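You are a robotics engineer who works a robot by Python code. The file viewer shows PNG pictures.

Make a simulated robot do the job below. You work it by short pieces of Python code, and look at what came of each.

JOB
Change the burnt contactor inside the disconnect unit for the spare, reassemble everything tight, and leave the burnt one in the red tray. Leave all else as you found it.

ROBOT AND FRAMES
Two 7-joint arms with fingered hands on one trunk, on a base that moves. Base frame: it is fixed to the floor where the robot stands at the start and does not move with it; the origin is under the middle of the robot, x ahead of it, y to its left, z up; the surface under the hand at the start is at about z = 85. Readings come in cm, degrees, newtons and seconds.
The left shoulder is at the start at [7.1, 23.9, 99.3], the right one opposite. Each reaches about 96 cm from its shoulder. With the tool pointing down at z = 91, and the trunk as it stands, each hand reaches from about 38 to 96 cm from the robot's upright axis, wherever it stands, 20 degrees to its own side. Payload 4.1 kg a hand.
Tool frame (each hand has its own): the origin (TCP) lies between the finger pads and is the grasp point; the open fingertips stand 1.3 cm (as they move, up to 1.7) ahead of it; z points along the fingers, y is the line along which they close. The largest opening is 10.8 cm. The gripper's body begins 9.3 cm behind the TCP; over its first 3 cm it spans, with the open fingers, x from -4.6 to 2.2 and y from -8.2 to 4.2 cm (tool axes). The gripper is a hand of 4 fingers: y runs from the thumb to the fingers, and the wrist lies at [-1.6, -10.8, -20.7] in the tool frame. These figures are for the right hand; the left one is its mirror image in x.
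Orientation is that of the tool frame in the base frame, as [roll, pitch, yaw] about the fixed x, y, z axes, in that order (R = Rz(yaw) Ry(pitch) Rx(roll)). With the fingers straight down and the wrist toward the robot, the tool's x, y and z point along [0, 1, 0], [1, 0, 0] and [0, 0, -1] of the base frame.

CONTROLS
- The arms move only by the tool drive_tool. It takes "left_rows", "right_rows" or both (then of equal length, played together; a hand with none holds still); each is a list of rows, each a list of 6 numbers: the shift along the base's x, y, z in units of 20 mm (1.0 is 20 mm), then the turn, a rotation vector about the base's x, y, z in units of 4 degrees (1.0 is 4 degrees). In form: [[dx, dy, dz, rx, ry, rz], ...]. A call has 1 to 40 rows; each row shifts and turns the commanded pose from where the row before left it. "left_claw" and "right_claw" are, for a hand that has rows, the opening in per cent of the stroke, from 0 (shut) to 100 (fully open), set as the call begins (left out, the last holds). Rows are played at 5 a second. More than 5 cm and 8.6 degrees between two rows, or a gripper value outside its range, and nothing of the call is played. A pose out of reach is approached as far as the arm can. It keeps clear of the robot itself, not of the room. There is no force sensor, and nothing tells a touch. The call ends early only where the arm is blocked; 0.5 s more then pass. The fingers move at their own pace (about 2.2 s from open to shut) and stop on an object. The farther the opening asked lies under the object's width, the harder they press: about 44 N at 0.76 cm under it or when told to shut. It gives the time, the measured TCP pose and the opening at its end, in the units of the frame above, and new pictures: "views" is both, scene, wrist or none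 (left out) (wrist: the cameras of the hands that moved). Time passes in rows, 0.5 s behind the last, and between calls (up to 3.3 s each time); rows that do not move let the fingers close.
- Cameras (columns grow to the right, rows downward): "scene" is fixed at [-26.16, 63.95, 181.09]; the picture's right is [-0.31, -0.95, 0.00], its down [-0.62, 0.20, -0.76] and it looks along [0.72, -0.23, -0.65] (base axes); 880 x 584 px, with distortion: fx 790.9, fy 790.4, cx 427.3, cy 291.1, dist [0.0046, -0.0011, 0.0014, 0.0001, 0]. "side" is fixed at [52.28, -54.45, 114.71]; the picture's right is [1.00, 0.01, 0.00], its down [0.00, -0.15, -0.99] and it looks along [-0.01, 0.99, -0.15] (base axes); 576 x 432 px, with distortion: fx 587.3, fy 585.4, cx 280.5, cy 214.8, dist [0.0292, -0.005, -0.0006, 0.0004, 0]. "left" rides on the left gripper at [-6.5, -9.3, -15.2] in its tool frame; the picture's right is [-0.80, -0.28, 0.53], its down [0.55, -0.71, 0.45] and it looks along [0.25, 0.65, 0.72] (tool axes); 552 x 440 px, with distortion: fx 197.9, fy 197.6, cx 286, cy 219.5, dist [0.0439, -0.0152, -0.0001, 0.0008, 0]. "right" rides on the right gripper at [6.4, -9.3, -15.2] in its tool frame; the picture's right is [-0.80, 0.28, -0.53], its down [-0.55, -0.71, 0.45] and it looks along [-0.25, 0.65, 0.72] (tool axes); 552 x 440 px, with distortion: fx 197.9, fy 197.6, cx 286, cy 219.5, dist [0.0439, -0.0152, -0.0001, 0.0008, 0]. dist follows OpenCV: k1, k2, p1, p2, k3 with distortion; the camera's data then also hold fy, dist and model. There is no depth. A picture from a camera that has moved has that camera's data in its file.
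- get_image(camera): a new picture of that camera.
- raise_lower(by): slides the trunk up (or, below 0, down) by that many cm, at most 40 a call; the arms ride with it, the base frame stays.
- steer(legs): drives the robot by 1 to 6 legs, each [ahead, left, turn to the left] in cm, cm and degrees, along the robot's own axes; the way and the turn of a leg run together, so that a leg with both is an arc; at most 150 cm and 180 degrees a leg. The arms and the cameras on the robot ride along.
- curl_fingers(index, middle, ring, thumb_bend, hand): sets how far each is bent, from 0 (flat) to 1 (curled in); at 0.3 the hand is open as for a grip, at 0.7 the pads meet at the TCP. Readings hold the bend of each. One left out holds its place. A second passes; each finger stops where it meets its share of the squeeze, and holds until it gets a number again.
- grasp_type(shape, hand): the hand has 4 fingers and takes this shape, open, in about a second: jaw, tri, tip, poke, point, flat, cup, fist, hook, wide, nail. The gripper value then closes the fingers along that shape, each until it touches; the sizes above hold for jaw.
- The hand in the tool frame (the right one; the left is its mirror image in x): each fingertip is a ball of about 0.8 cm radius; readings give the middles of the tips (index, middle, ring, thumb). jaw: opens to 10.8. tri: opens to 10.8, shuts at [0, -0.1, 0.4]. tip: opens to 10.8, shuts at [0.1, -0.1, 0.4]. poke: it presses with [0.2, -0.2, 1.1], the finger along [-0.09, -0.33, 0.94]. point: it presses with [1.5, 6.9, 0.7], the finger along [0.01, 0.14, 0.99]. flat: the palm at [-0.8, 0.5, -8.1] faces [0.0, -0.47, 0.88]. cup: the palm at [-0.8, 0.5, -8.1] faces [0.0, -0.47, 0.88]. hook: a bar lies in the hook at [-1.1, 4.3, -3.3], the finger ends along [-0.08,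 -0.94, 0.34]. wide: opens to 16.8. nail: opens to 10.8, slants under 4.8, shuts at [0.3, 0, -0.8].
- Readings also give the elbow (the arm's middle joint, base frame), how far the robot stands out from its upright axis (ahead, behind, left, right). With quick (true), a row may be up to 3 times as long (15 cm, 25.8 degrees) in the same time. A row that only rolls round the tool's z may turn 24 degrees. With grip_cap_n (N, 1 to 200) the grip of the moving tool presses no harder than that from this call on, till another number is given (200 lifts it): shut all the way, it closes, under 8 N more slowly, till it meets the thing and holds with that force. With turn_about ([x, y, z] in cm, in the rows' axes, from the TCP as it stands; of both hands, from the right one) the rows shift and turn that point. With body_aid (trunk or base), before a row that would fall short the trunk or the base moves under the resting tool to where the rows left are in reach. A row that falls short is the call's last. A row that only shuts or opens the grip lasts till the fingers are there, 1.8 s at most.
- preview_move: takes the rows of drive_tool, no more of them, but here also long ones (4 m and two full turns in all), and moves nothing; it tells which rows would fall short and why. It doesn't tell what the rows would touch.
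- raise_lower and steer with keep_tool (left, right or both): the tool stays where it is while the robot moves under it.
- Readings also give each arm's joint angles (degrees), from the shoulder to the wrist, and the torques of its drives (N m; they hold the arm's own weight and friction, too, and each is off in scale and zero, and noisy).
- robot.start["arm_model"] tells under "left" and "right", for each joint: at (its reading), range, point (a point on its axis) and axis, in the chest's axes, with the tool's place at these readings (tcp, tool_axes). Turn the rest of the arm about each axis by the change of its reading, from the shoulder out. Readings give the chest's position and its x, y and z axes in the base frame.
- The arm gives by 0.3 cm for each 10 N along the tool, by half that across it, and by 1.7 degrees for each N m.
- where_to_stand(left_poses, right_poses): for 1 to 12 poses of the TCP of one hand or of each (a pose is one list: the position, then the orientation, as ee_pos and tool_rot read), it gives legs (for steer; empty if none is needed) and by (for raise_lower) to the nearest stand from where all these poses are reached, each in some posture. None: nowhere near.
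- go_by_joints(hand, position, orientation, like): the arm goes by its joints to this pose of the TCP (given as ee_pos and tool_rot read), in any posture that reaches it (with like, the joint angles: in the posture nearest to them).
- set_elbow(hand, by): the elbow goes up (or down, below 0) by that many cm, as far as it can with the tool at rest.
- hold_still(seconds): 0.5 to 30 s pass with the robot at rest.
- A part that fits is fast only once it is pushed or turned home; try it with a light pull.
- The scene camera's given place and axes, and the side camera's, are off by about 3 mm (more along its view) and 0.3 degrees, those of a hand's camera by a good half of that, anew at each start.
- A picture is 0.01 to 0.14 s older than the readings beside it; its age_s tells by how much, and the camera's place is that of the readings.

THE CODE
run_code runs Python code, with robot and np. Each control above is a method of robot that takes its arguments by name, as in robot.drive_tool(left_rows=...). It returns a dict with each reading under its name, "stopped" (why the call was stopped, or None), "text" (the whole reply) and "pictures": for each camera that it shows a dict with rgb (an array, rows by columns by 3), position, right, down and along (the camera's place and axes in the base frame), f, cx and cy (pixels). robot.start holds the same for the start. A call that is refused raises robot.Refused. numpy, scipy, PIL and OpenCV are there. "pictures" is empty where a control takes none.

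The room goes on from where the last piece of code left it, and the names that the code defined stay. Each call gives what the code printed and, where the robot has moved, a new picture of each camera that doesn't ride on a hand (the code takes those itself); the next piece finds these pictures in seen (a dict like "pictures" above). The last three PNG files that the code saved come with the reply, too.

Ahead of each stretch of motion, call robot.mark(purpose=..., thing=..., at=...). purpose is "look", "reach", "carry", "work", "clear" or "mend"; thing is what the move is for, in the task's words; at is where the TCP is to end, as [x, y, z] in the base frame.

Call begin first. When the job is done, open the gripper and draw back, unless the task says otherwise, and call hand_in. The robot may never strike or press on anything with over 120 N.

Request:
begin()

```text
The code runs in /workdir/runs/start0.
time_s: 0.0
left_ee_pos: [44.73, 50.5, 101.94]
left_tool_rot: [-179.9, 0.1, 90.0]
left_grip_width: 10.78
left_shape: jaw
left_bend: [0.3, 0.3, 0.3, 0.3]
left_fingertips: [[-0.99, 6.07, 0.39], [0.99, 6.22, 0.39], [2.86, 6.2, 0.0], [0.69, -6.06, 0.22]]
left_joint angles: [2.2, 88.2, 41.6, 124.6, 92.2, -96.5, 34.0]
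left_joint torques: [10.55, 16.09, 6.15, -2.02, -1.55, 0.41, 0.25]
left_elbow: [9.72, 62.1, 100.68]
right_ee_pos: [67.37, 2.33, 108.8]
right_tool_rot: [-179.9, 0.2, 90.0]
right_grip_width: 10.74
right_shape: jaw
right_bend: [0.3, 0.3, 0.3, 0.3]
right_fingertips: [[0.87, 6.11, 0.38], [-1.05, 6.15, 0.48], [-2.83, 6.15, -0.01], [-0.73, -6.08, 0.23]]
right_joint angles: [112.7, 37.0, -67.1, 67.1, -100.6, 90.4, -126.0]
right_joint torques: [22.14, 7.42, 8.76, -3.41, -0.27, -0.24, -0.22]
right_elbow: [42.59, -28.56, 120.08]
trunk travel left (down, up): [-50.0, 44.0]
robot x, y, heading: [-0.21, 0.21, 0.1]
stands out: [75.6, 28.9, 69.6, 35.5]
chest position: [0.4, 0.25, 99.38]
chest axes: [[1.0, 0.0, -0.0035], [0.0, 1.0, -0.002], [0.0035, 0.002, 1.0]]
at 0 s; pictures: scene, side
```

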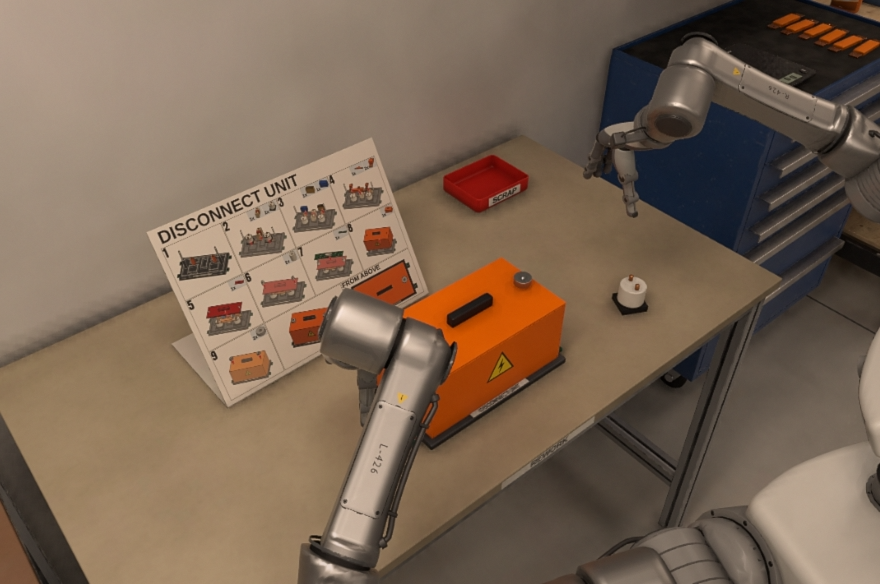

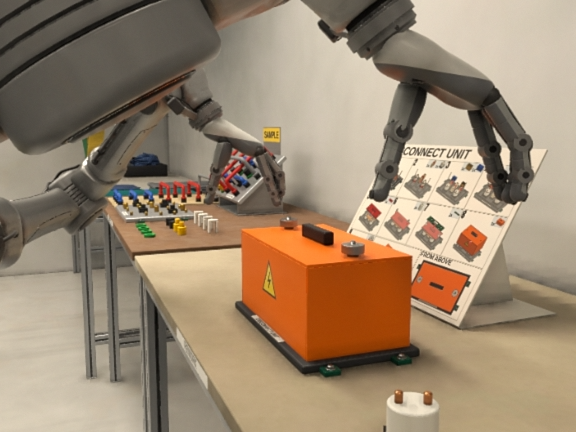

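```python
from PIL import Image
import cv2, json, os
print(os.getcwd())
print(robot.start.keys())
print(json.dumps(robot.start['arm_model'],default=str))
P={}
for c in ['scene','side','left','right']:
    r=robot.get_image(camera=c)
    P[c]=r['pictures'][c]
    print(c,{k:v for k,v in P[c].items() if k!='rgb'})
def crop(p,x0,y0,x1,y1,s,name):
    im=Image.fromarray(p['rgb'] if isinstance(p,dict) else p).crop((x0,y0,x1,y1))
    im=im.resize((int((x1-x0)*s),int((y1-y0)*s)),Image.BICUBIC); im.save(name)
crop(P['scene'],140,130,440,410,4,'a.png')
crop(P['left'],0,0,552,440,2,'b.png')
crop(P['right'],0,0,552,440,2,'c.png')
```

```text
/workdir/runs/start0
dict_keys(['stopped', 'text', 'time_s', 'left_ee_pos', 'left_tool_rot', 'left_grip_width', 'left_shape', 'left_bend', 'left_fingertips', 'left_joint angles', 'left_joint torques', 'left_elbow', 'right_ee_pos', 'right_tool_rot', 'right_grip_width', 'right_shape', 'right_bend', 'right_fingertips', 'right_joint angles', 'right_joint torques', 'right_elbow', 'trunk travel left (down, up)', 'robot x, y, heading', 'stands out', 'chest position', 'chest axes', 'pictures', 'arm_model'])
{"left": {"at": [2.21, 88.19, 41.62, 124.55, 92.15, -96.5, 34.02], "range": [[-66.0, 170.0], [-23.0, 147.0], [-147.0, 147.0], [2.0, 144.0], [-164.0, 164.0], [-115.0, 115.0], [-172.0, 172.0]], "point": [[6.66, 16.37, 0.09], [6.74, 23.72, 0.1], [6.89, 35.2, -0.23], [9.5, 62.03, 1.17], [17.01, 58.75, 8.54], [33.07, 51.63, 23.96], [36.4, 51.65, 19.59]], "axis": [[0.001, -0.9547, -0.2974], [0.9991, -0.0115, 0.0403], [-0.0127, -0.9995, 0.0294], [0.6935, -0.0299, -0.7198], [-0.5861, 0.5576, -0.5879], [-0.4447, -0.8279, -0.3419], [-0.6065, -0.0025, 0.795]], "slides": [false, false, false, false, false, false, false], "tcp": [44.01, 50.08, 3.33], "tool_axes":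 [[-0.0001, 1.0, 0.0031], [1.0, 0.0001, 0.0059], [0.0059, 0.0031, -1.0]]}, "right": {"at": [112.7, 36.98, -67.05, 67.07, -100.65, 90.37, -125.98], "range": [[-66.0, 170.0], [-23.0, 147.0], [-147.0, 147.0], [2.0, 144.0], [-164.0, 164.0], [-115.0, 115.0], [-172.0, 172.0]], "point": [[6.66, -16.77, 0.02], [8.65, -23.24, 2.89], [18.61, -25.73, 8.05], [42.26, -28.49, 20.75], [49.51, -21.78, 25.64], [55.71, 0.2, 30.62], [59.05, 0.21, 26.25]], "axis": [[-0.001, -0.9559, 0.2936], [0.3889, -0.2709, -0.8806], [0.8665, -0.217, 0.4494], [-0.4801, -0.1162, 0.8695], [0.4633, 0.8081, 0.3638], [-0.6434, 0.589, -0.489], [0.6065, 0.0023, -0.7951]], "slides": [false, false, false, false, false, false, false], "tcp": [66.66, 1.88, 10.0], "tool_axes": [[0.0001, 1.0, 0.003], [1.0, -0.0001, 0.0058], [0.0058, 0.003, -1.0]]}}
scene {'position': array([-26.16,  63.95, 181.09]), 'right': array([-0.307 , -0.9517,  0.    ]), 'down': array([-0.6199,  0.2   , -0.7588]), 'along': array([ 0.7221, -0.2329, -0.6514]), 'f': 790.9, 'cx': 427.3, 'cy': 291.1, 'fy': 790.4, 'dist': array([ 0.0046, -0.0011,  0.0014,  0.0001,  0.    ]), 'model': 'radial', 'age_s': 0.056}
side {'position': array([ 52.28, -54.45, 114.71]), 'right': array([1.    , 0.0076, 0.    ]), 'down': array([ 0.0011, -0.1452, -0.9894]), 'along': array([-0.0075,  0.9894, -0.1452]), 'f': 587.3, 'cx': 280.5, 'cy': 214.8, 'fy': 585.4, 'dist': array([ 0.0292, -0.005 , -0.0006,  0.0004,  0.    ]), 'model': 'radial', 'age_s': 0.05}
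left {'position': array([ 35.37,  44.02, 117.29]), 'right': array([-0.2835, -0.7981, -0.5317]), 'down': array([-0.7061,  0.5489, -0.4475]), 'along': array([ 0.649 ,  0.2485, -0.7191]), 'f': 197.9, 'cx': 286.0, 'cy': 219.5, 'fy': 197.6, 'dist': array([ 0.0439, -0.0152, -0.0001,  0.0008,  0.    ]), 'model': 'radial', 'age_s': 0.052}
right {'position': array([ 58.13,   8.75, 123.94]), 'right': array([ 0.2827, -0.7976,  0.5329]), 'down': array([-0.7058, -0.5491, -0.4475]), 'along': array([ 0.6495, -0.2495, -0.7182]), 'f': 197.9, 'cx': 286.0, 'cy': 219.5, 'fy': 197.6, 'dist': array([ 0.0439, -0.0152, -0.0001,  0.0008,  0.    ]), 'model': 'radial', 'age_s': 0.043}
at 0 s; pictures: a.png, b.png, c.png
```

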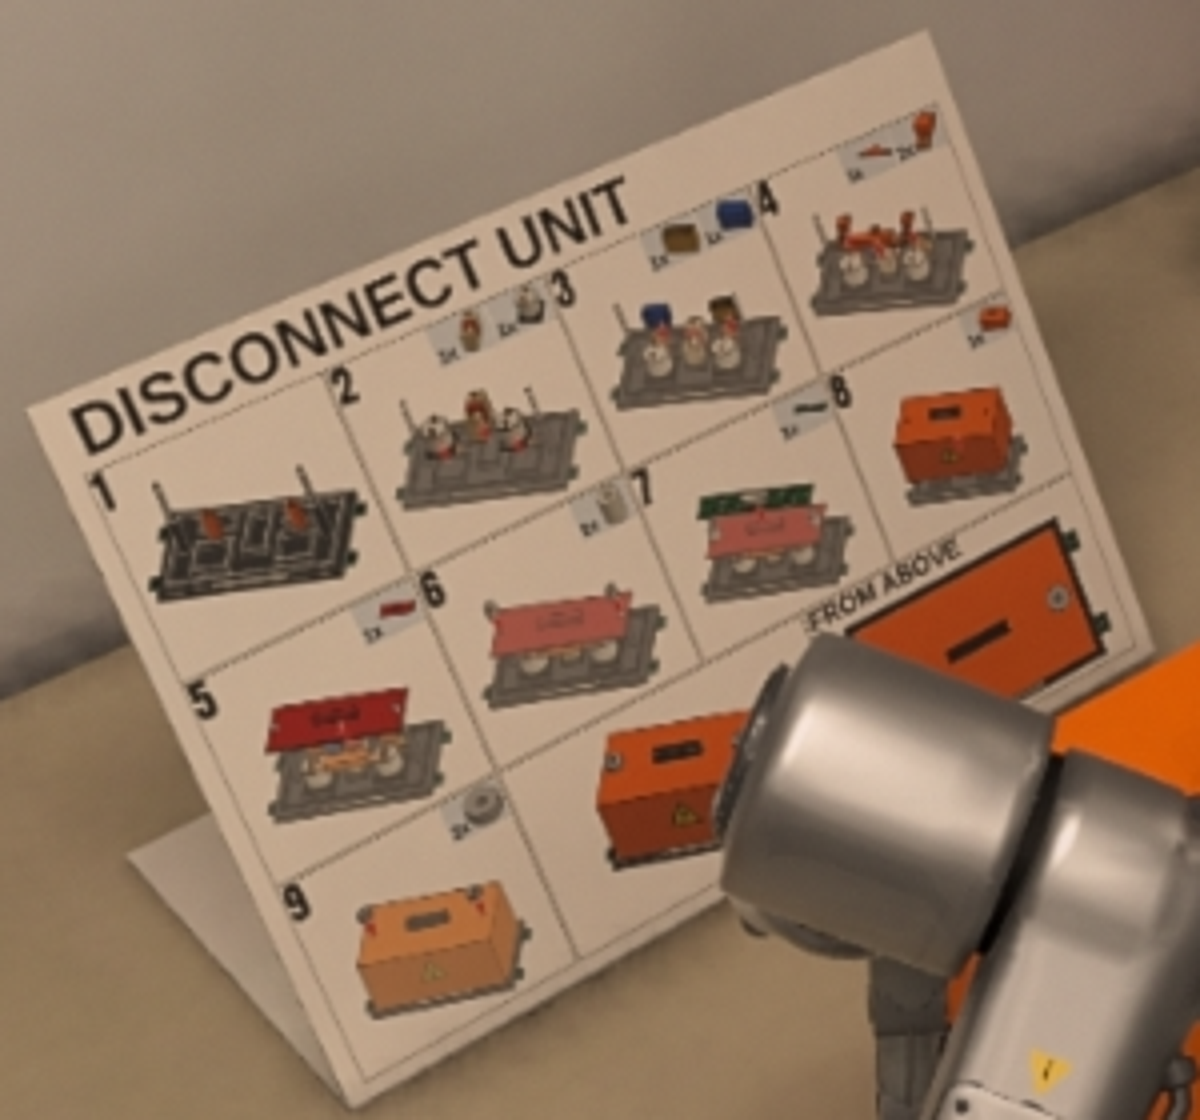

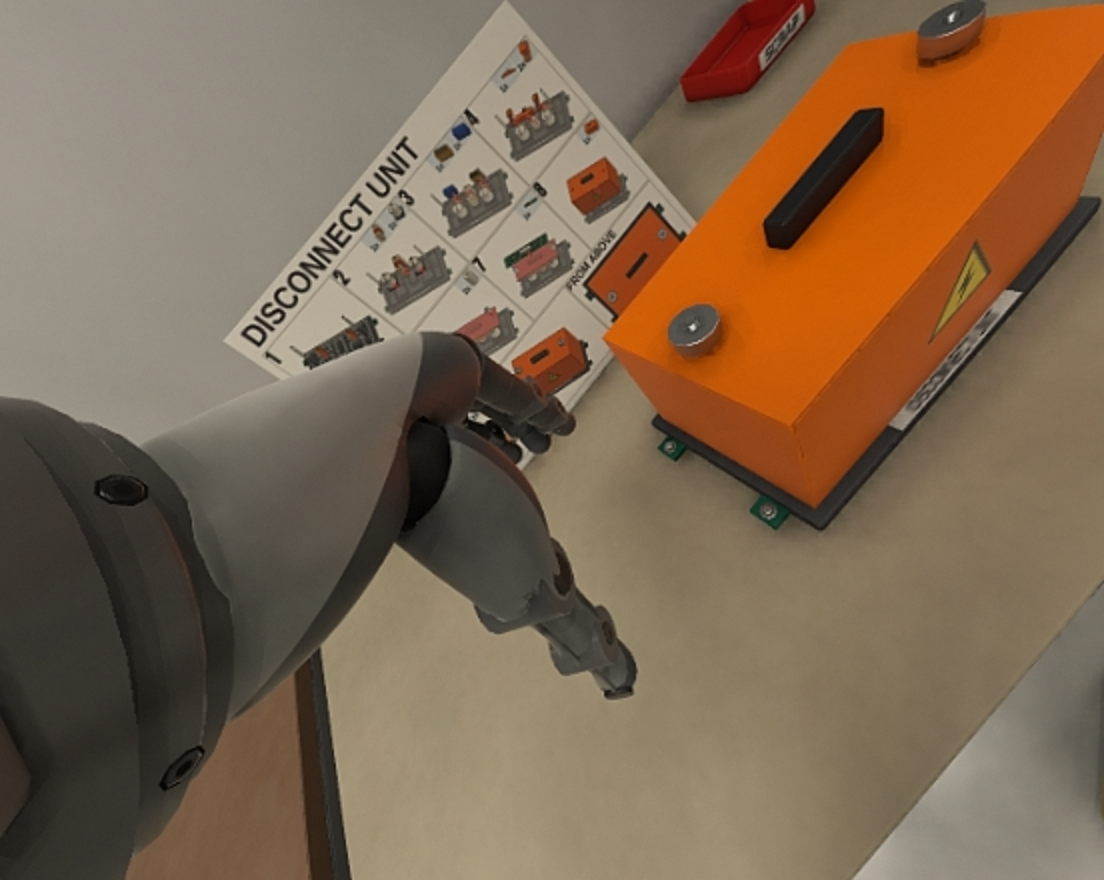

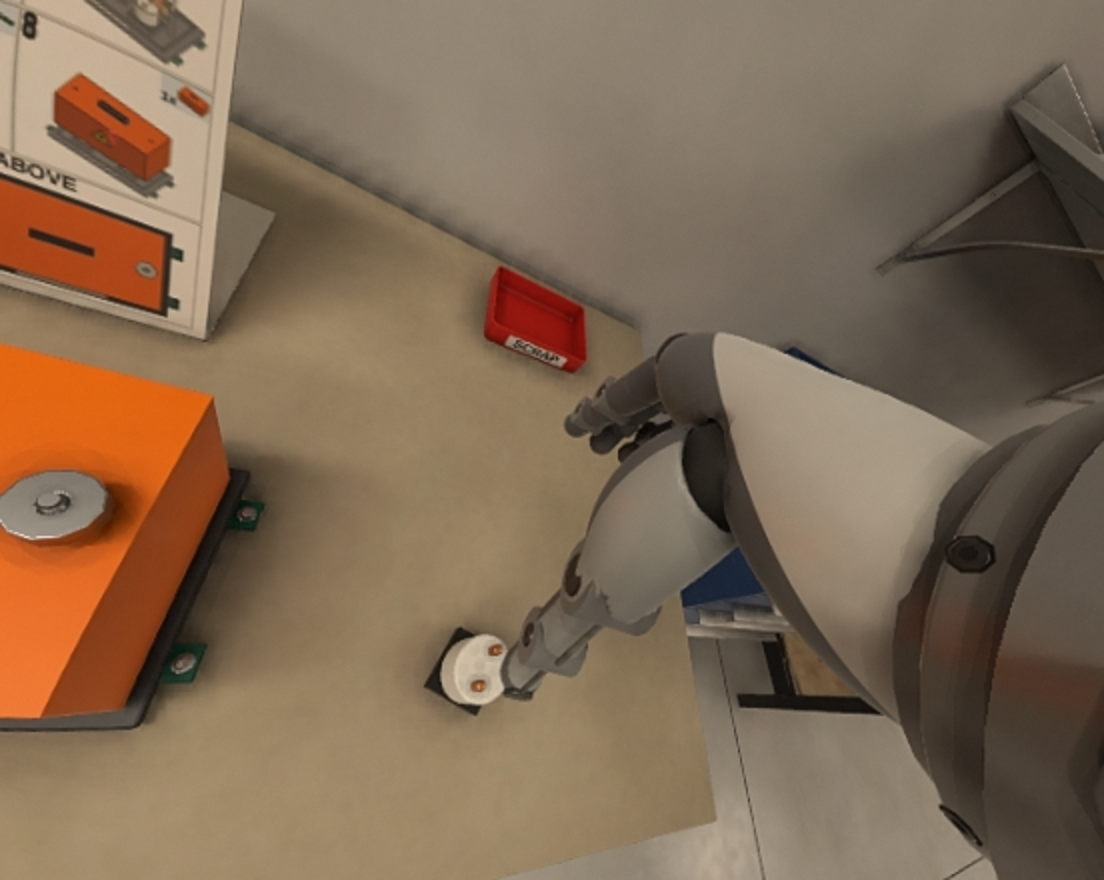

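```python
def avg(c,n=6):
    ims=[robot.get_image(camera=c)['pictures'][c] for i in range(n)]
    p=dict(ims[-1]); p['rgb']=np.mean([i['rgb'].astype(float) for i in ims],0).round().astype(np.uint8)
    print(c,'std',np.std([i['rgb'].astype(float) for i in ims],0).mean())
    return p
for c in P: P[c]=avg(c)
P0=dict(P)
def crop(p,x0,y0,x1,y1,s,name=None):
    im=Image.fromarray(p['rgb'] if isinstance(p,dict) else p).crop((x0,y0,x1,y1))
    im=im.resize((int((x1-x0)*s),int((y1-y0)*s)),Image.LANCZOS)
    if name: im.save(name)
    return im
crop(P['scene'],170,180,300,310,9,'a.png')
crop(P['scene'],280,145,410,290,8,'b.png')
crop(P['side'],340,140,560,330,5,'c.png')
```

```text
scene std 0.6628226742572513
side std 0.7404605517399513
left std 5.454898485078839
right std 2.7916107127227487
at 0 s; pictures: a.png, b.png, c.png
```

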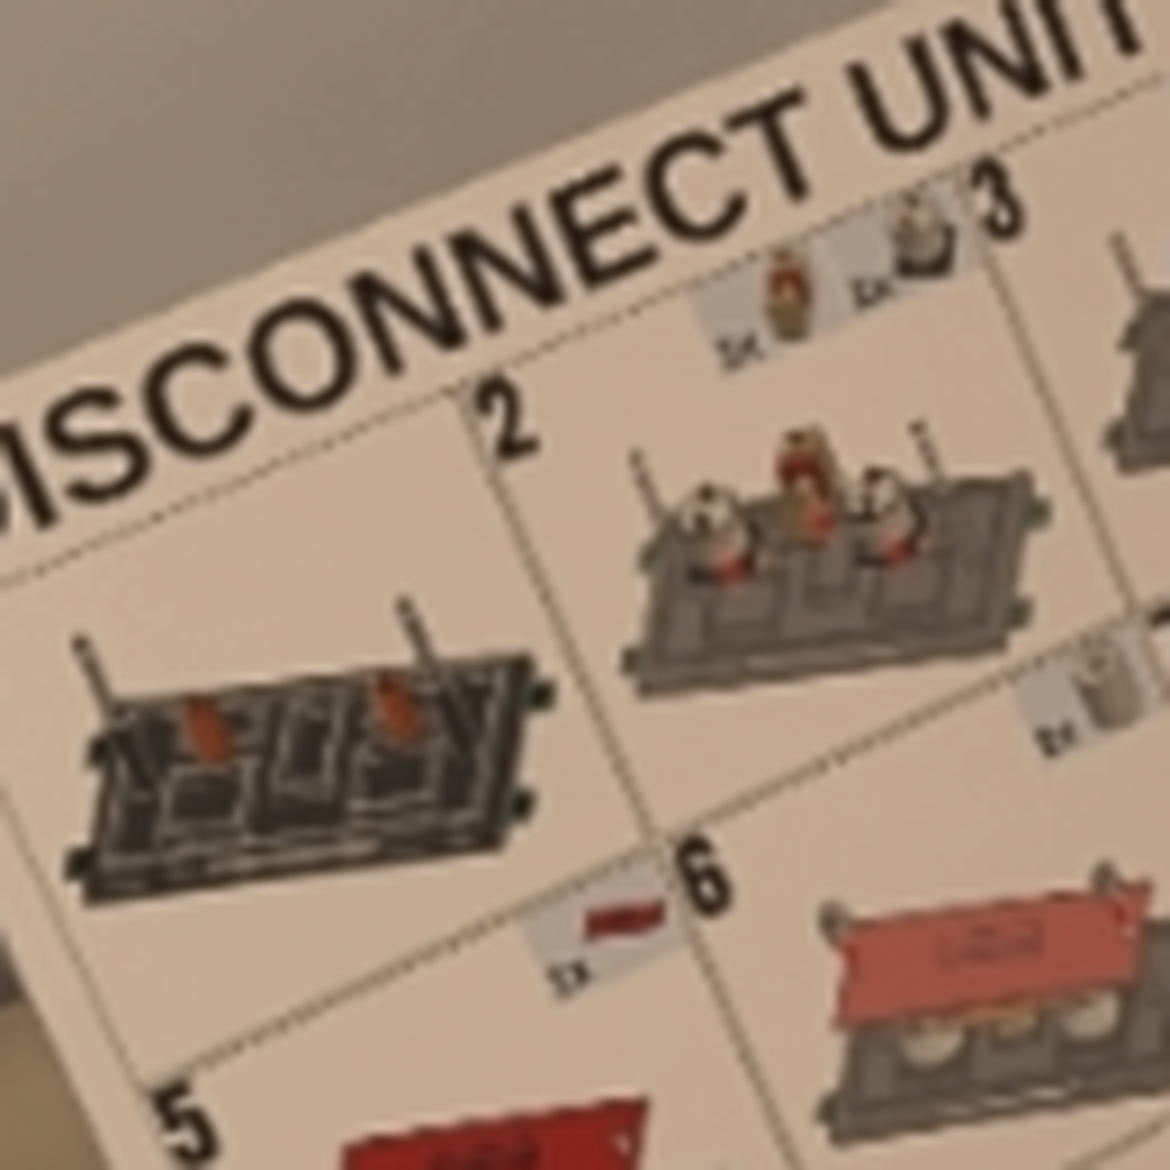

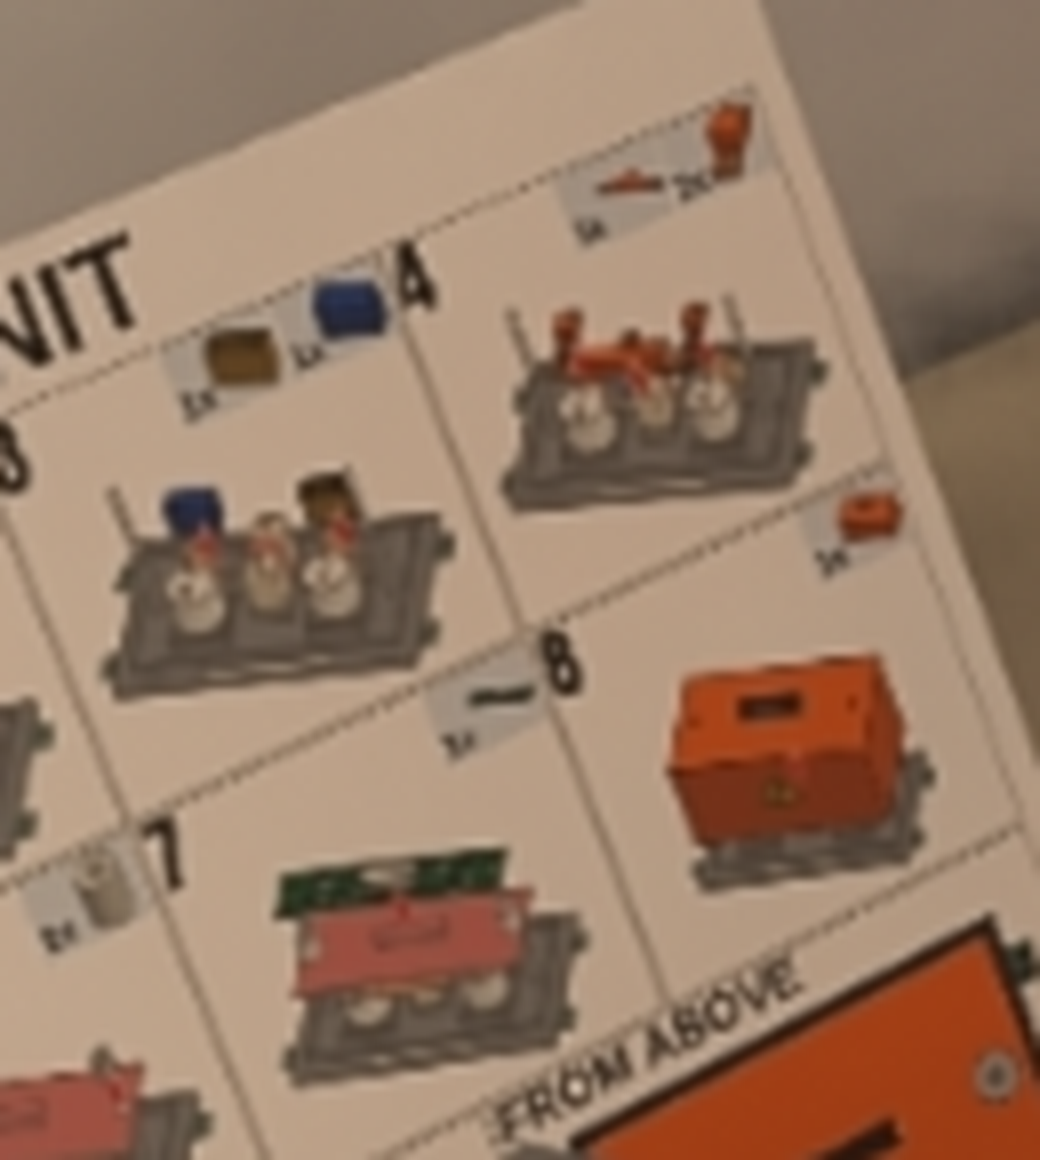

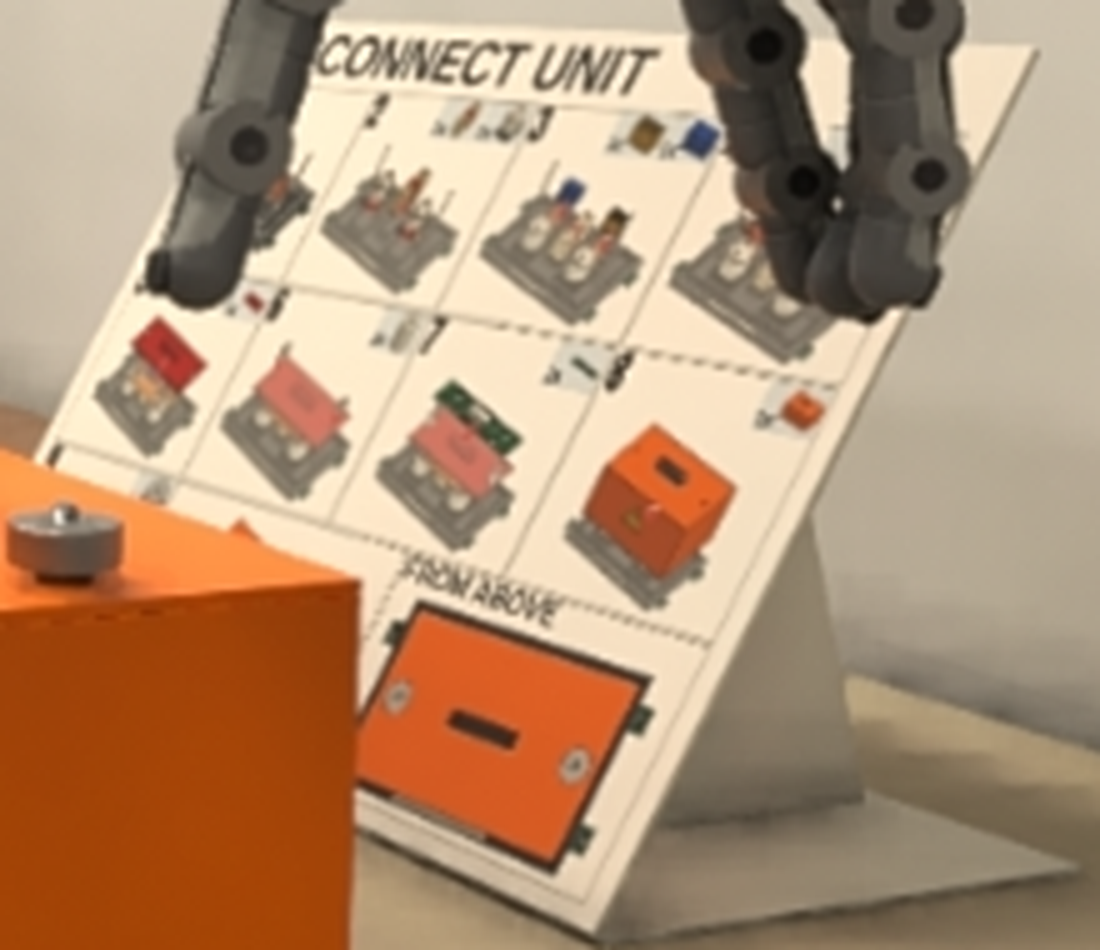

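```python
from PIL import ImageDraw
def grid(p,x0,y0,x1,y1,s,name=None,step=10,marks=None,gamma=None):
    rgb=p['rgb'] if isinstance(p,dict) else p
    if gamma: rgb=(255*(rgb/255.)**gamma).astype(np.uint8)
    im=crop(rgb,x0,y0,x1,y1,s)
    d=ImageDraw.Draw(im)
    for x in range(int(np.ceil(x0/step))*step,x1,step):
        X=(x-x0+.5)*s; d.line([X,0,X,8],fill=(0,255,255)); d.text((X+2,8),str(x),fill=(0,255,255))
    for y in range(int(np.ceil(y0/step))*step,y1,step):
        Y=(y-y0+.5)*s; d.line([0,Y,8,Y],fill=(0,255,255)); d.text((10,Y-5),str(y),fill=(0,255,255))
    if marks is not None:
        for m in marks:
            X=(m[0]-x0+.5)*s; Y=(m[1]-y0+.5)*s
            d.ellipse([X-2,Y-2,X+2,Y+2],fill=(0,255,0))
    if name: im.save(name)
    return im
def Kof(p): return np.array([[p['f'],0,p['cx']],[0,p.get('fy',p['f']),p['cy']],[0,0,1.]])
def Rof(p):
    R=np.array([p['right'],p['down'],p['along']],float); u,s,v=np.linalg.svd(R); return u@v
def proj(p,X):
    X=np.atleast_2d(np.array(X,float)); c=(X-np.array(p['position']))@Rof(p).T
    uv,_=cv2.projectPoints(c,np.zeros(3),np.zeros(3),Kof(p),np.array(p['dist'],float))
    return uv.reshape(-1,2)
def ray(p,uv):
    n=cv2.undistortPointsIter(np.array(uv,float).reshape(1,1,2),Kof(p),np.array(p['dist'],float),None,None,(3,50,1e-9)).ravel()
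    d=Rof(p).T@np.array([n[0],n[1],1]); return np.array(p['position'],float),d/np.linalg.norm(d)
def onz(p,uv,z):
    o,d=ray(p,uv); return o+d*(z-o[2])/d[2]
def tri(*obs):
    A=np.zeros((3,3));b=np.zeros(3)
    for p,uv in obs:
        o,d=ray(p,uv); M=np.eye(3)-np.outer(d,d); A+=M;b+=M@o
    X=np.linalg.solve(A,b)
    return X,[np.round(proj(p,X)[0]-np.array(uv),1) for p,uv in obs]
np.set_printoptions(precision=2,suppress=True,linewidth=160)
grid(P['scene'],390,240,670,460,4,'a.png',20)
grid(P['side'],225,200,455,432,5,'b.png',20)
grid(P['left'],290,0,552,280,4,'c.png',20)
```

```text
at 0 s; pictures: a.png, b.png, c.png
```

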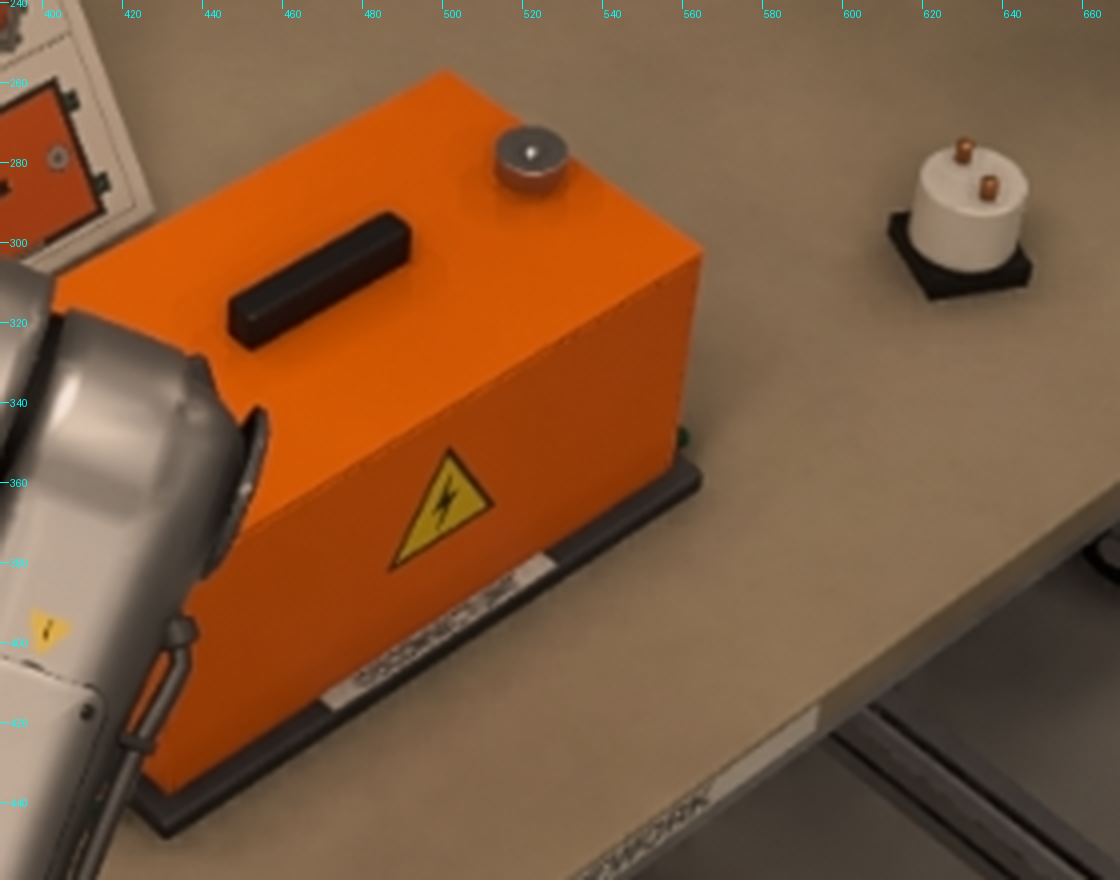

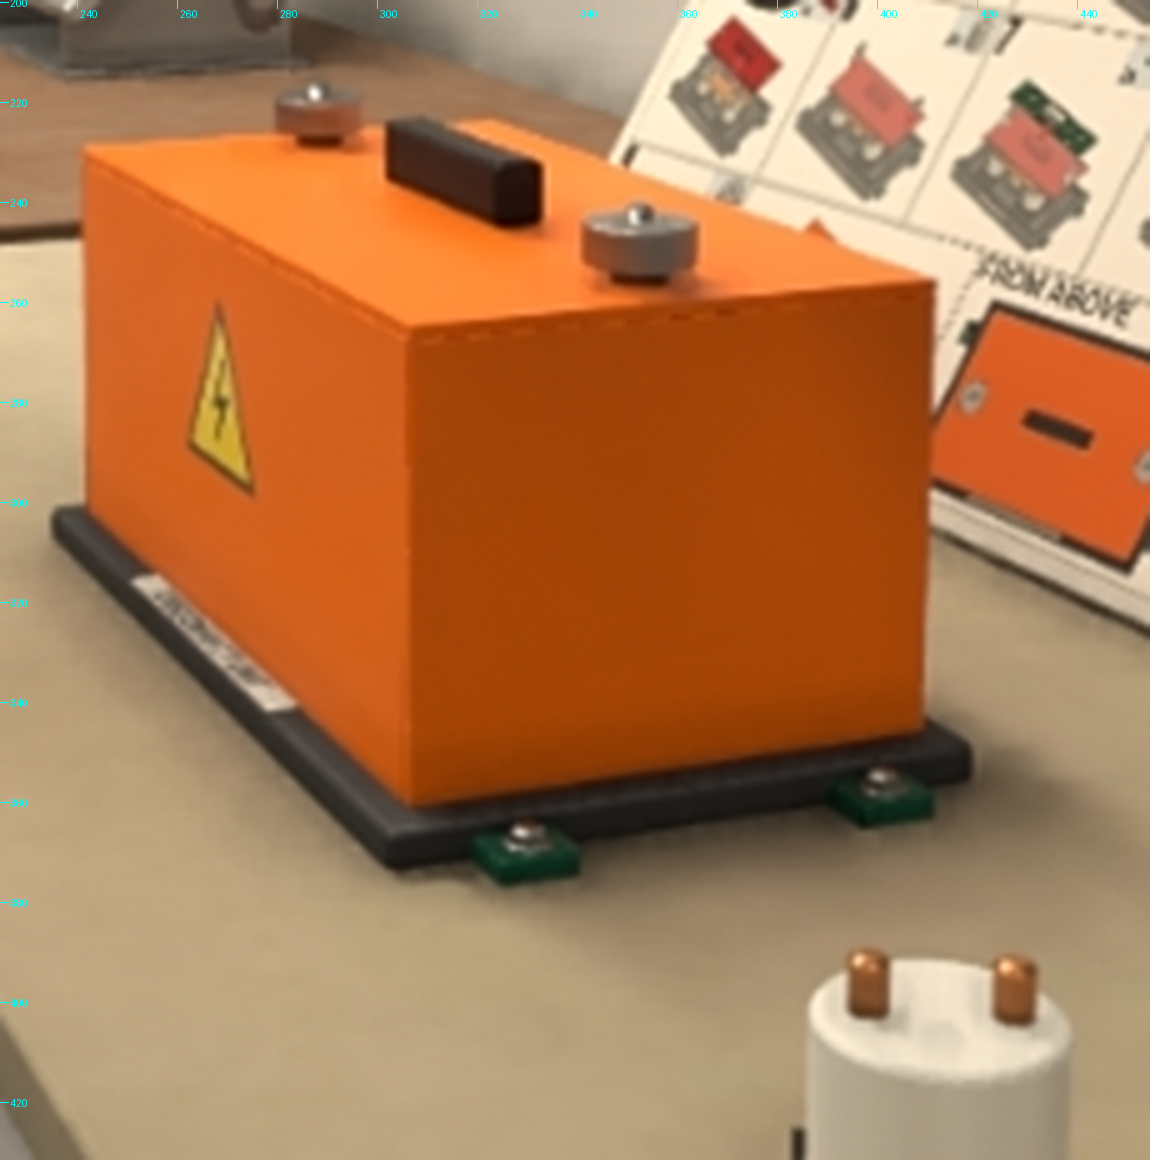

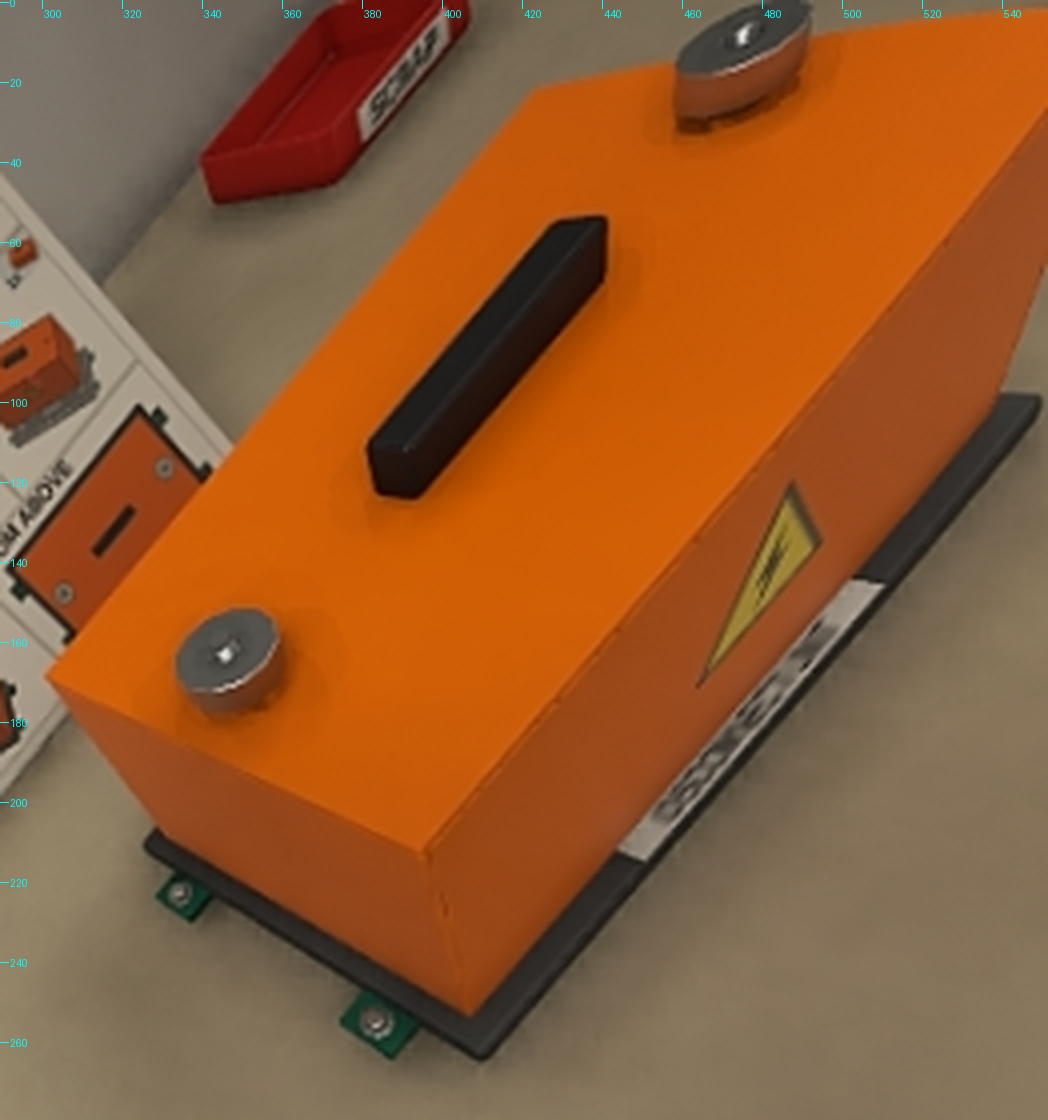

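```python
grid(P['right'],0,160,280,380,4,'a.png',20)
def U(x0,y0,s): return lambda X,Y:(x0+X/s-.5,y0+Y/s-.5)
sc=U(390,240,4); sd=U(225,200,5); lf=U(290,0,4)
S,D,L,Rr=P['scene'],P['side'],P['left'],P['right']
pts={
'top near right':[(S,sc(704,249)),(D,sd(409,327))],
'top far right':[(S,sc(446,68)),(D,sd(936,280)),(L,lf(537,88))],
'top near left':[(D,sd(83,146)),(L,lf(427,849))],
'top far left':[(D,sd(492,119)),(L,lf(45,677))],
'bot near left':[(S,sc(170,795)),(D,sd(86,508)),(L,lf(472,1017))],
'bot near right':[(S,sc(673,462)),(D,sd(411,806)),(L,lf(998,397))],
'studR':[(S,sc(531,150)),(D,sd(641,207)),(L,lf(741,32))],
'studL':[(D,sd(318,86)),(L,lf(226,652))],
'pinNear':[(S,sc(989,182)),(D,sd(868,957))],
'pinFar':[(S,sc(964,145)),(D,sd(1014,963))],
}
for k,v in pts.items(): print(k,*tri(*v))
```

```text
top near right [55.24 14.76 98.79] [array([1.2, 3.1]), array([ 3.2, -2.9])]
top far right [68.93 20.1  98.71] [array([1.1, 3.6]), array([ 2.1, -1.9]), array([-1.3, -1.3])]
top near left [45.15 40.03 98.55] [array([ 0.1, -0.1]), array([0.2, 0.2])]
top far left [58.83 45.43 98.59] [array([ 0.1, -0.1]), array([0.1, 0.1])]
bot near left [45.37 40.04 86.56] [array([0.6, 3.4]), array([ 1.5, -1.6]), array([ 0.1, -1.5])]
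bot near right [55.31 14.58 86.69] [array([1.5, 3.6]), array([ 2.7, -2.4]), array([-0.8, -1.3])]
studR [ 61.14  19.81 100.52] [array([0.7, 2.7]), array([ 1.2, -0.8]), array([-1.1, -2.3])]
studL [ 52.74  40.67 100.38] [array([-0.4,  0.4]), array([-0.5, -0.6])]
pinNear [62.97 -3.54 91.31] [array([1.1, 2.6]), array([ 4. , -3.6])]
pinFar [65.56 -3.73 91.32] [array([1. , 2.6]), array([ 4. , -3.7])]
at 0 s; pictures: a.png
```

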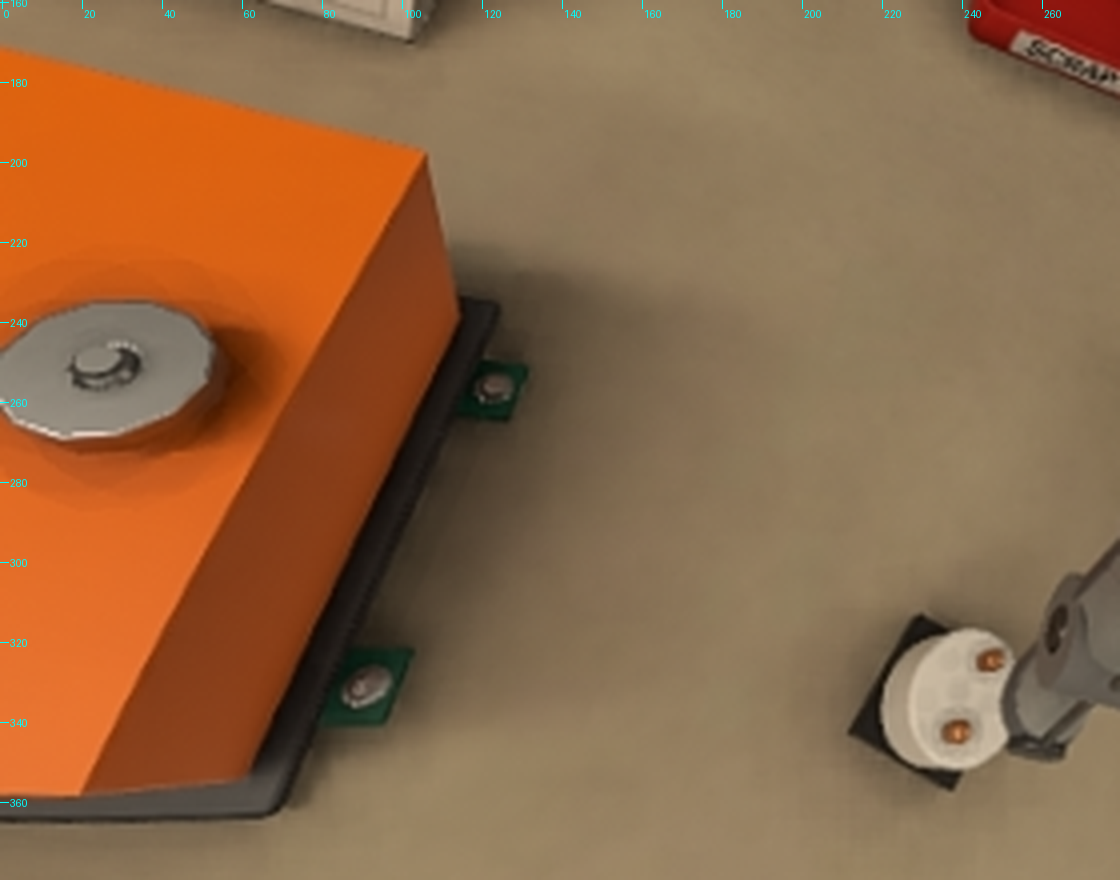

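```python
from scipy.optimize import least_squares
from scipy.spatial.transform import Rotation as Rot
rt=U(0,160,4)
for c in P0: P0[c]['cam']=c
CAL={c:np.zeros(6) for c in P0}
def Rraw(p):
    if '_R' not in p:
        R=np.array([p['right'],p['down'],p['along']],float); u,s,v=np.linalg.svd(R); p['_R']=u@v
    return p['_R']
def pose(p,cal=None):
    c=(cal or CAL)[p['cam']]; R=Rraw(p)
    pos=np.array(p['position'],float)+R.T@c[:3]; R2=Rot.from_rotvec(np.radians(c[3:])).as_matrix()@R
    if 'adj' in p:
        a=p['adj']; pos=pos+a[:3]; R2=Rot.from_rotvec(np.radians(a[3:])).as_matrix()@R2
    return pos,R2
def proj(p,X,cal=None):
    pos,R=pose(p,cal); X=np.atleast_2d(np.array(X,float)); c=(X-pos)@R.T
    x=c[:,0]/c[:,2];y=c[:,1]/c[:,2];r2=x*x+y*y;k1,k2,p1,p2,k3=p['dist']
    g=1+k1*r2+k2*r2*r2
    xd=x*g+2*p1*x*y+p2*(r2+2*x*x); yd=y*g+p1*(r2+2*y*y)+2*p2*x*y
    return np.c_[p['f']*xd+p['cx'],p['fy']*yd+p['cy']]
def ray(p,uv):
    pos,R=pose(p)
    n=cv2.undistortPointsIter(np.array(uv,float).reshape(1,1,2),Kof(p),np.array(p['dist'],float),None,None,(3,50,1e-9)).ravel()
    d=R.T@np.array([n[0],n[1],1]); return pos,d/np.linalg.norm(d)
def tri(*obs):
    A=np.zeros((3,3));b=np.zeros(3)
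    for p,uv in obs:
        o,d=ray(p,uv); M=np.eye(3)-np.outer(d,d); A+=M;b+=M@o
    X=np.linalg.solve(A,b)
    X=least_squares(lambda X:np.concatenate([proj(p,X)[0]-np.array(uv) for p,uv in obs]),X).x
    return X,[np.round(proj(p,X)[0]-np.array(uv),1) for p,uv in obs]
# unit model: u along the long side (to the right), v away from robot
M=dict(cx=57,cy=30.1,yaw=21.6,a=13.6,b=7.35,zt=98.7,zb=86.5,s=11.25,zs=100.5,su=15.3,sv=4.8,zsc=86.0,zp=91.3)
def W(u,v,z,m=None):
    m=m or M; t=np.radians(m['yaw'])
    return np.array([m['cx']+u*np.sin(t)+v*np.cos(t),m['cy']-u*np.cos(t)+v*np.sin(t),z])
def UV(X):
    t=np.radians(M['yaw']); d=np.array(X[:2])-[M['cx'],M['cy']]
    return np.array([d[0]*np.sin(t)-d[1]*np.cos(t),d[0]*np.cos(t)+d[1]*np.sin(t),X[2]])
MP={'top near right':lambda m:W(m['a'],-m['b'],m['zt'],m),'top far right':lambda m:W(m['a'],m['b'],m['zt'],m),
'top near left':lambda m:W(-m['a'],-m['b'],m['zt'],m),'top far left':lambda m:W(-m['a'],m['b'],m['zt'],m),
'bot near right':lambda m:W(m['a'],-m['b'],m['zb'],m),'bot far right':lambda m:W(m['a'],m['b'],m['zb'],m),
'bot near left':lambda m:W(-m['a'],-m['b'],m['zb'],m),'bot far left':lambda m:W(-m['a'],m['b'],m['zb'],m),
'studR':lambda m:W(m['s'],0,m['zs'],m),'studL':lambda m:W(-m['s'],0,m['zs'],m),
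'scNR':lambda m:W(m['su'],-m['sv'],m['zsc'],m),'scFR':lambda m:W(m['su'],m['sv'],m['zsc'],m),
'scNL':lambda m:W(-m['su'],-m['sv'],m['zsc'],m),'scFL':lambda m:W(-m['su'],m['sv'],m['zsc'],m)}
pts['top near right'].append((Rr,rt(79,797)))
pts['top far right'].append((Rr,rt(427,151)))
pts['bot near right'].append((Rr,rt(249,777)))
pts['bot far right']=[(Rr,rt(461,318)),(D,sd(924,731))]
pts['bot far left']=[(L,lf(165,836))]
pts['studR'].append((Rr,rt(98,360)))
pts['scNR']=[(Rr,rt(366,685)),(D,sd(527,827))]
pts['scFR']=[(Rr,rt(494,386)),(D,sd(882,773))]
pts['scNL']=[(L,lf(376,1020))]; pts['scFL']=[(L,lf(180,892))]
pts['pinNear'].append((Rr,rt(958,732))); pts['pinFar'].append((Rr,rt(991,660)))
FREE={}
def BA(verbose=True,sig=0.5):
    cams=list(CAL); mk=list(M); fk=[k for k in pts if k not in MP]
    for k in fk:
        if k not in FREE: FREE[k]=tri(*pts[k])[0]
    x0=np.concatenate([CAL[c] for c in cams]+[[M[k] for k in mk]]+[FREE[k] for k in fk])
    def un(x):
        cal={c:x[6*i:6*i+6] for i,c in enumerate(cams)}; n=6*len(cams)
        m=dict(zip(mk,x[n:n+len(mk)])); n+=len(mk)
        return cal,m,{k:x[n+3*i:n+3*i+3] for i,k in enumerate(fk)}
    def res(x):
        cal,m,fr=un(x); r=[]
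        for k,v in pts.items():
            X=MP[k](m) if k in MP else fr[k]
            for p,uv in v: r+=list((proj(p,X,cal)[0]-uv)/sig)
        for c in cams:
            s=1 if c in('scene','side') else .55
            r+=list(cal[c]/(s*np.array([.3,.3,.5,.3,.3,.3])))
        r+=[(m[k]-M[k])/20 for k in mk]
        return np.array(r)
    o=least_squares(res,x0,loss='soft_l1',f_scale=2)
    cal,m,fr=un(o.x); CAL.update(cal); M.update(m); FREE.update(fr)
    if verbose:
        for k,v in pts.items():
            X=MP[k](M) if k in MP else FREE[k]
            print(k,X,[(p['cam'][:2],tuple(np.round(proj(p,X)[0]-uv,1).tolist())) for p,uv in v])
    print(CAL); print({k:round(float(v),2) for k,v in M.items()})
BA()
```

```text
top near right [55.04 14.91 98.45] [('sc', (0.3, 0.1)), ('si', (0.6, -0.4)), ('ri', (0.2, -0.7))]
top far right [68.75 20.21 98.45] [('sc', (0.3, 0.2)), ('si', (0.6, -0.3)), ('le', (-0.3, -0.0)), ('ri', (-0.0, 0.1))]
top near left [45.23 40.26 98.45] [('si', (-0.5, 0.0)), ('le', (-1.2, 0.6))]
top far left [58.95 45.57 98.45] [('si', (-0.0, 0.2)), ('le', (0.0, 0.2))]
bot near left [45.23 40.26 86.36] [('sc', (-0.2, -0.1)), ('si', (-0.4, -0.6)), ('le', (0.5, 0.1))]
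bot near right [55.04 14.91 86.36] [('sc', (0.0, 0.9)), ('si', (-0.3, -0.2)), ('le', (-0.5, 1.6)), ('ri', (-0.9, 0.5))]
studR [ 61.01  19.85 100.2 ] [('sc', (0.2, -0.6)), ('si', (-0.3, 1.4)), ('le', (0.4, -0.6)), ('ri', (-0.1, 0.6))]
studL [ 52.98  40.63 100.2 ] [('si', (0.1, 1.1)), ('le', (0.1, -1.7))]
pinNear [62.62 -3.23 90.94] [('sc', (-0.3, -0.2)), ('si', (-0.2, 0.1)), ('ri', (0.2, -0.1))]
pinFar [65.2  -3.43 90.94] [('sc', (-0.3, -0.1)), ('si', (-0.3, 0.1)), ('ri', (0.4, -0.2))]
bot far right [68.75 20.21 86.36] [('ri', (0.0, -0.3)), ('si', (0.2, -0.6))]
bot far left [58.95 45.57 86.36] [('le', (0.4, 0.3))]
scNR [57.92 14.1  86.14] [('ri', (0.0, 0.1)), ('si', (0.5, 0.1))]
scFR [67.17 17.67 86.14] [('ri', (0.2, -0.1)), ('si', (0.2, -0.1))]
scNL [46.82 42.8  86.14] [('le', (0.4, -0.4))]
scFL [56.07 46.38 86.14] [('le', (0.2, -0.1))]
{'scene': array([ 0.09,  0.08, -0.07,  0.32,  0.01, -0.27]), 'side': array([ 0.02,  0.02,  0.63,  0.03, -0.09, -0.04]), 'left': array([-0.04,  0.05,  0.09,  0.02,  0.07, -0.11]), 'right': array([0.13, 0.02, 0.02, 0.03, 0.05, 0.11])}
{'cx': 56.99, 'cy': 30.24, 'yaw': 21.14, 'a': 13.59, 'b': 7.35, 'zt': 98.45, 'zb': 86.36, 's': 11.14, 'zs': 100.2, 'su': 15.39, 'sv': 4.96, 'zsc': 86.14, 'zp': 91.3}
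at 0 s; pictures: none, as the robot has not moved
```

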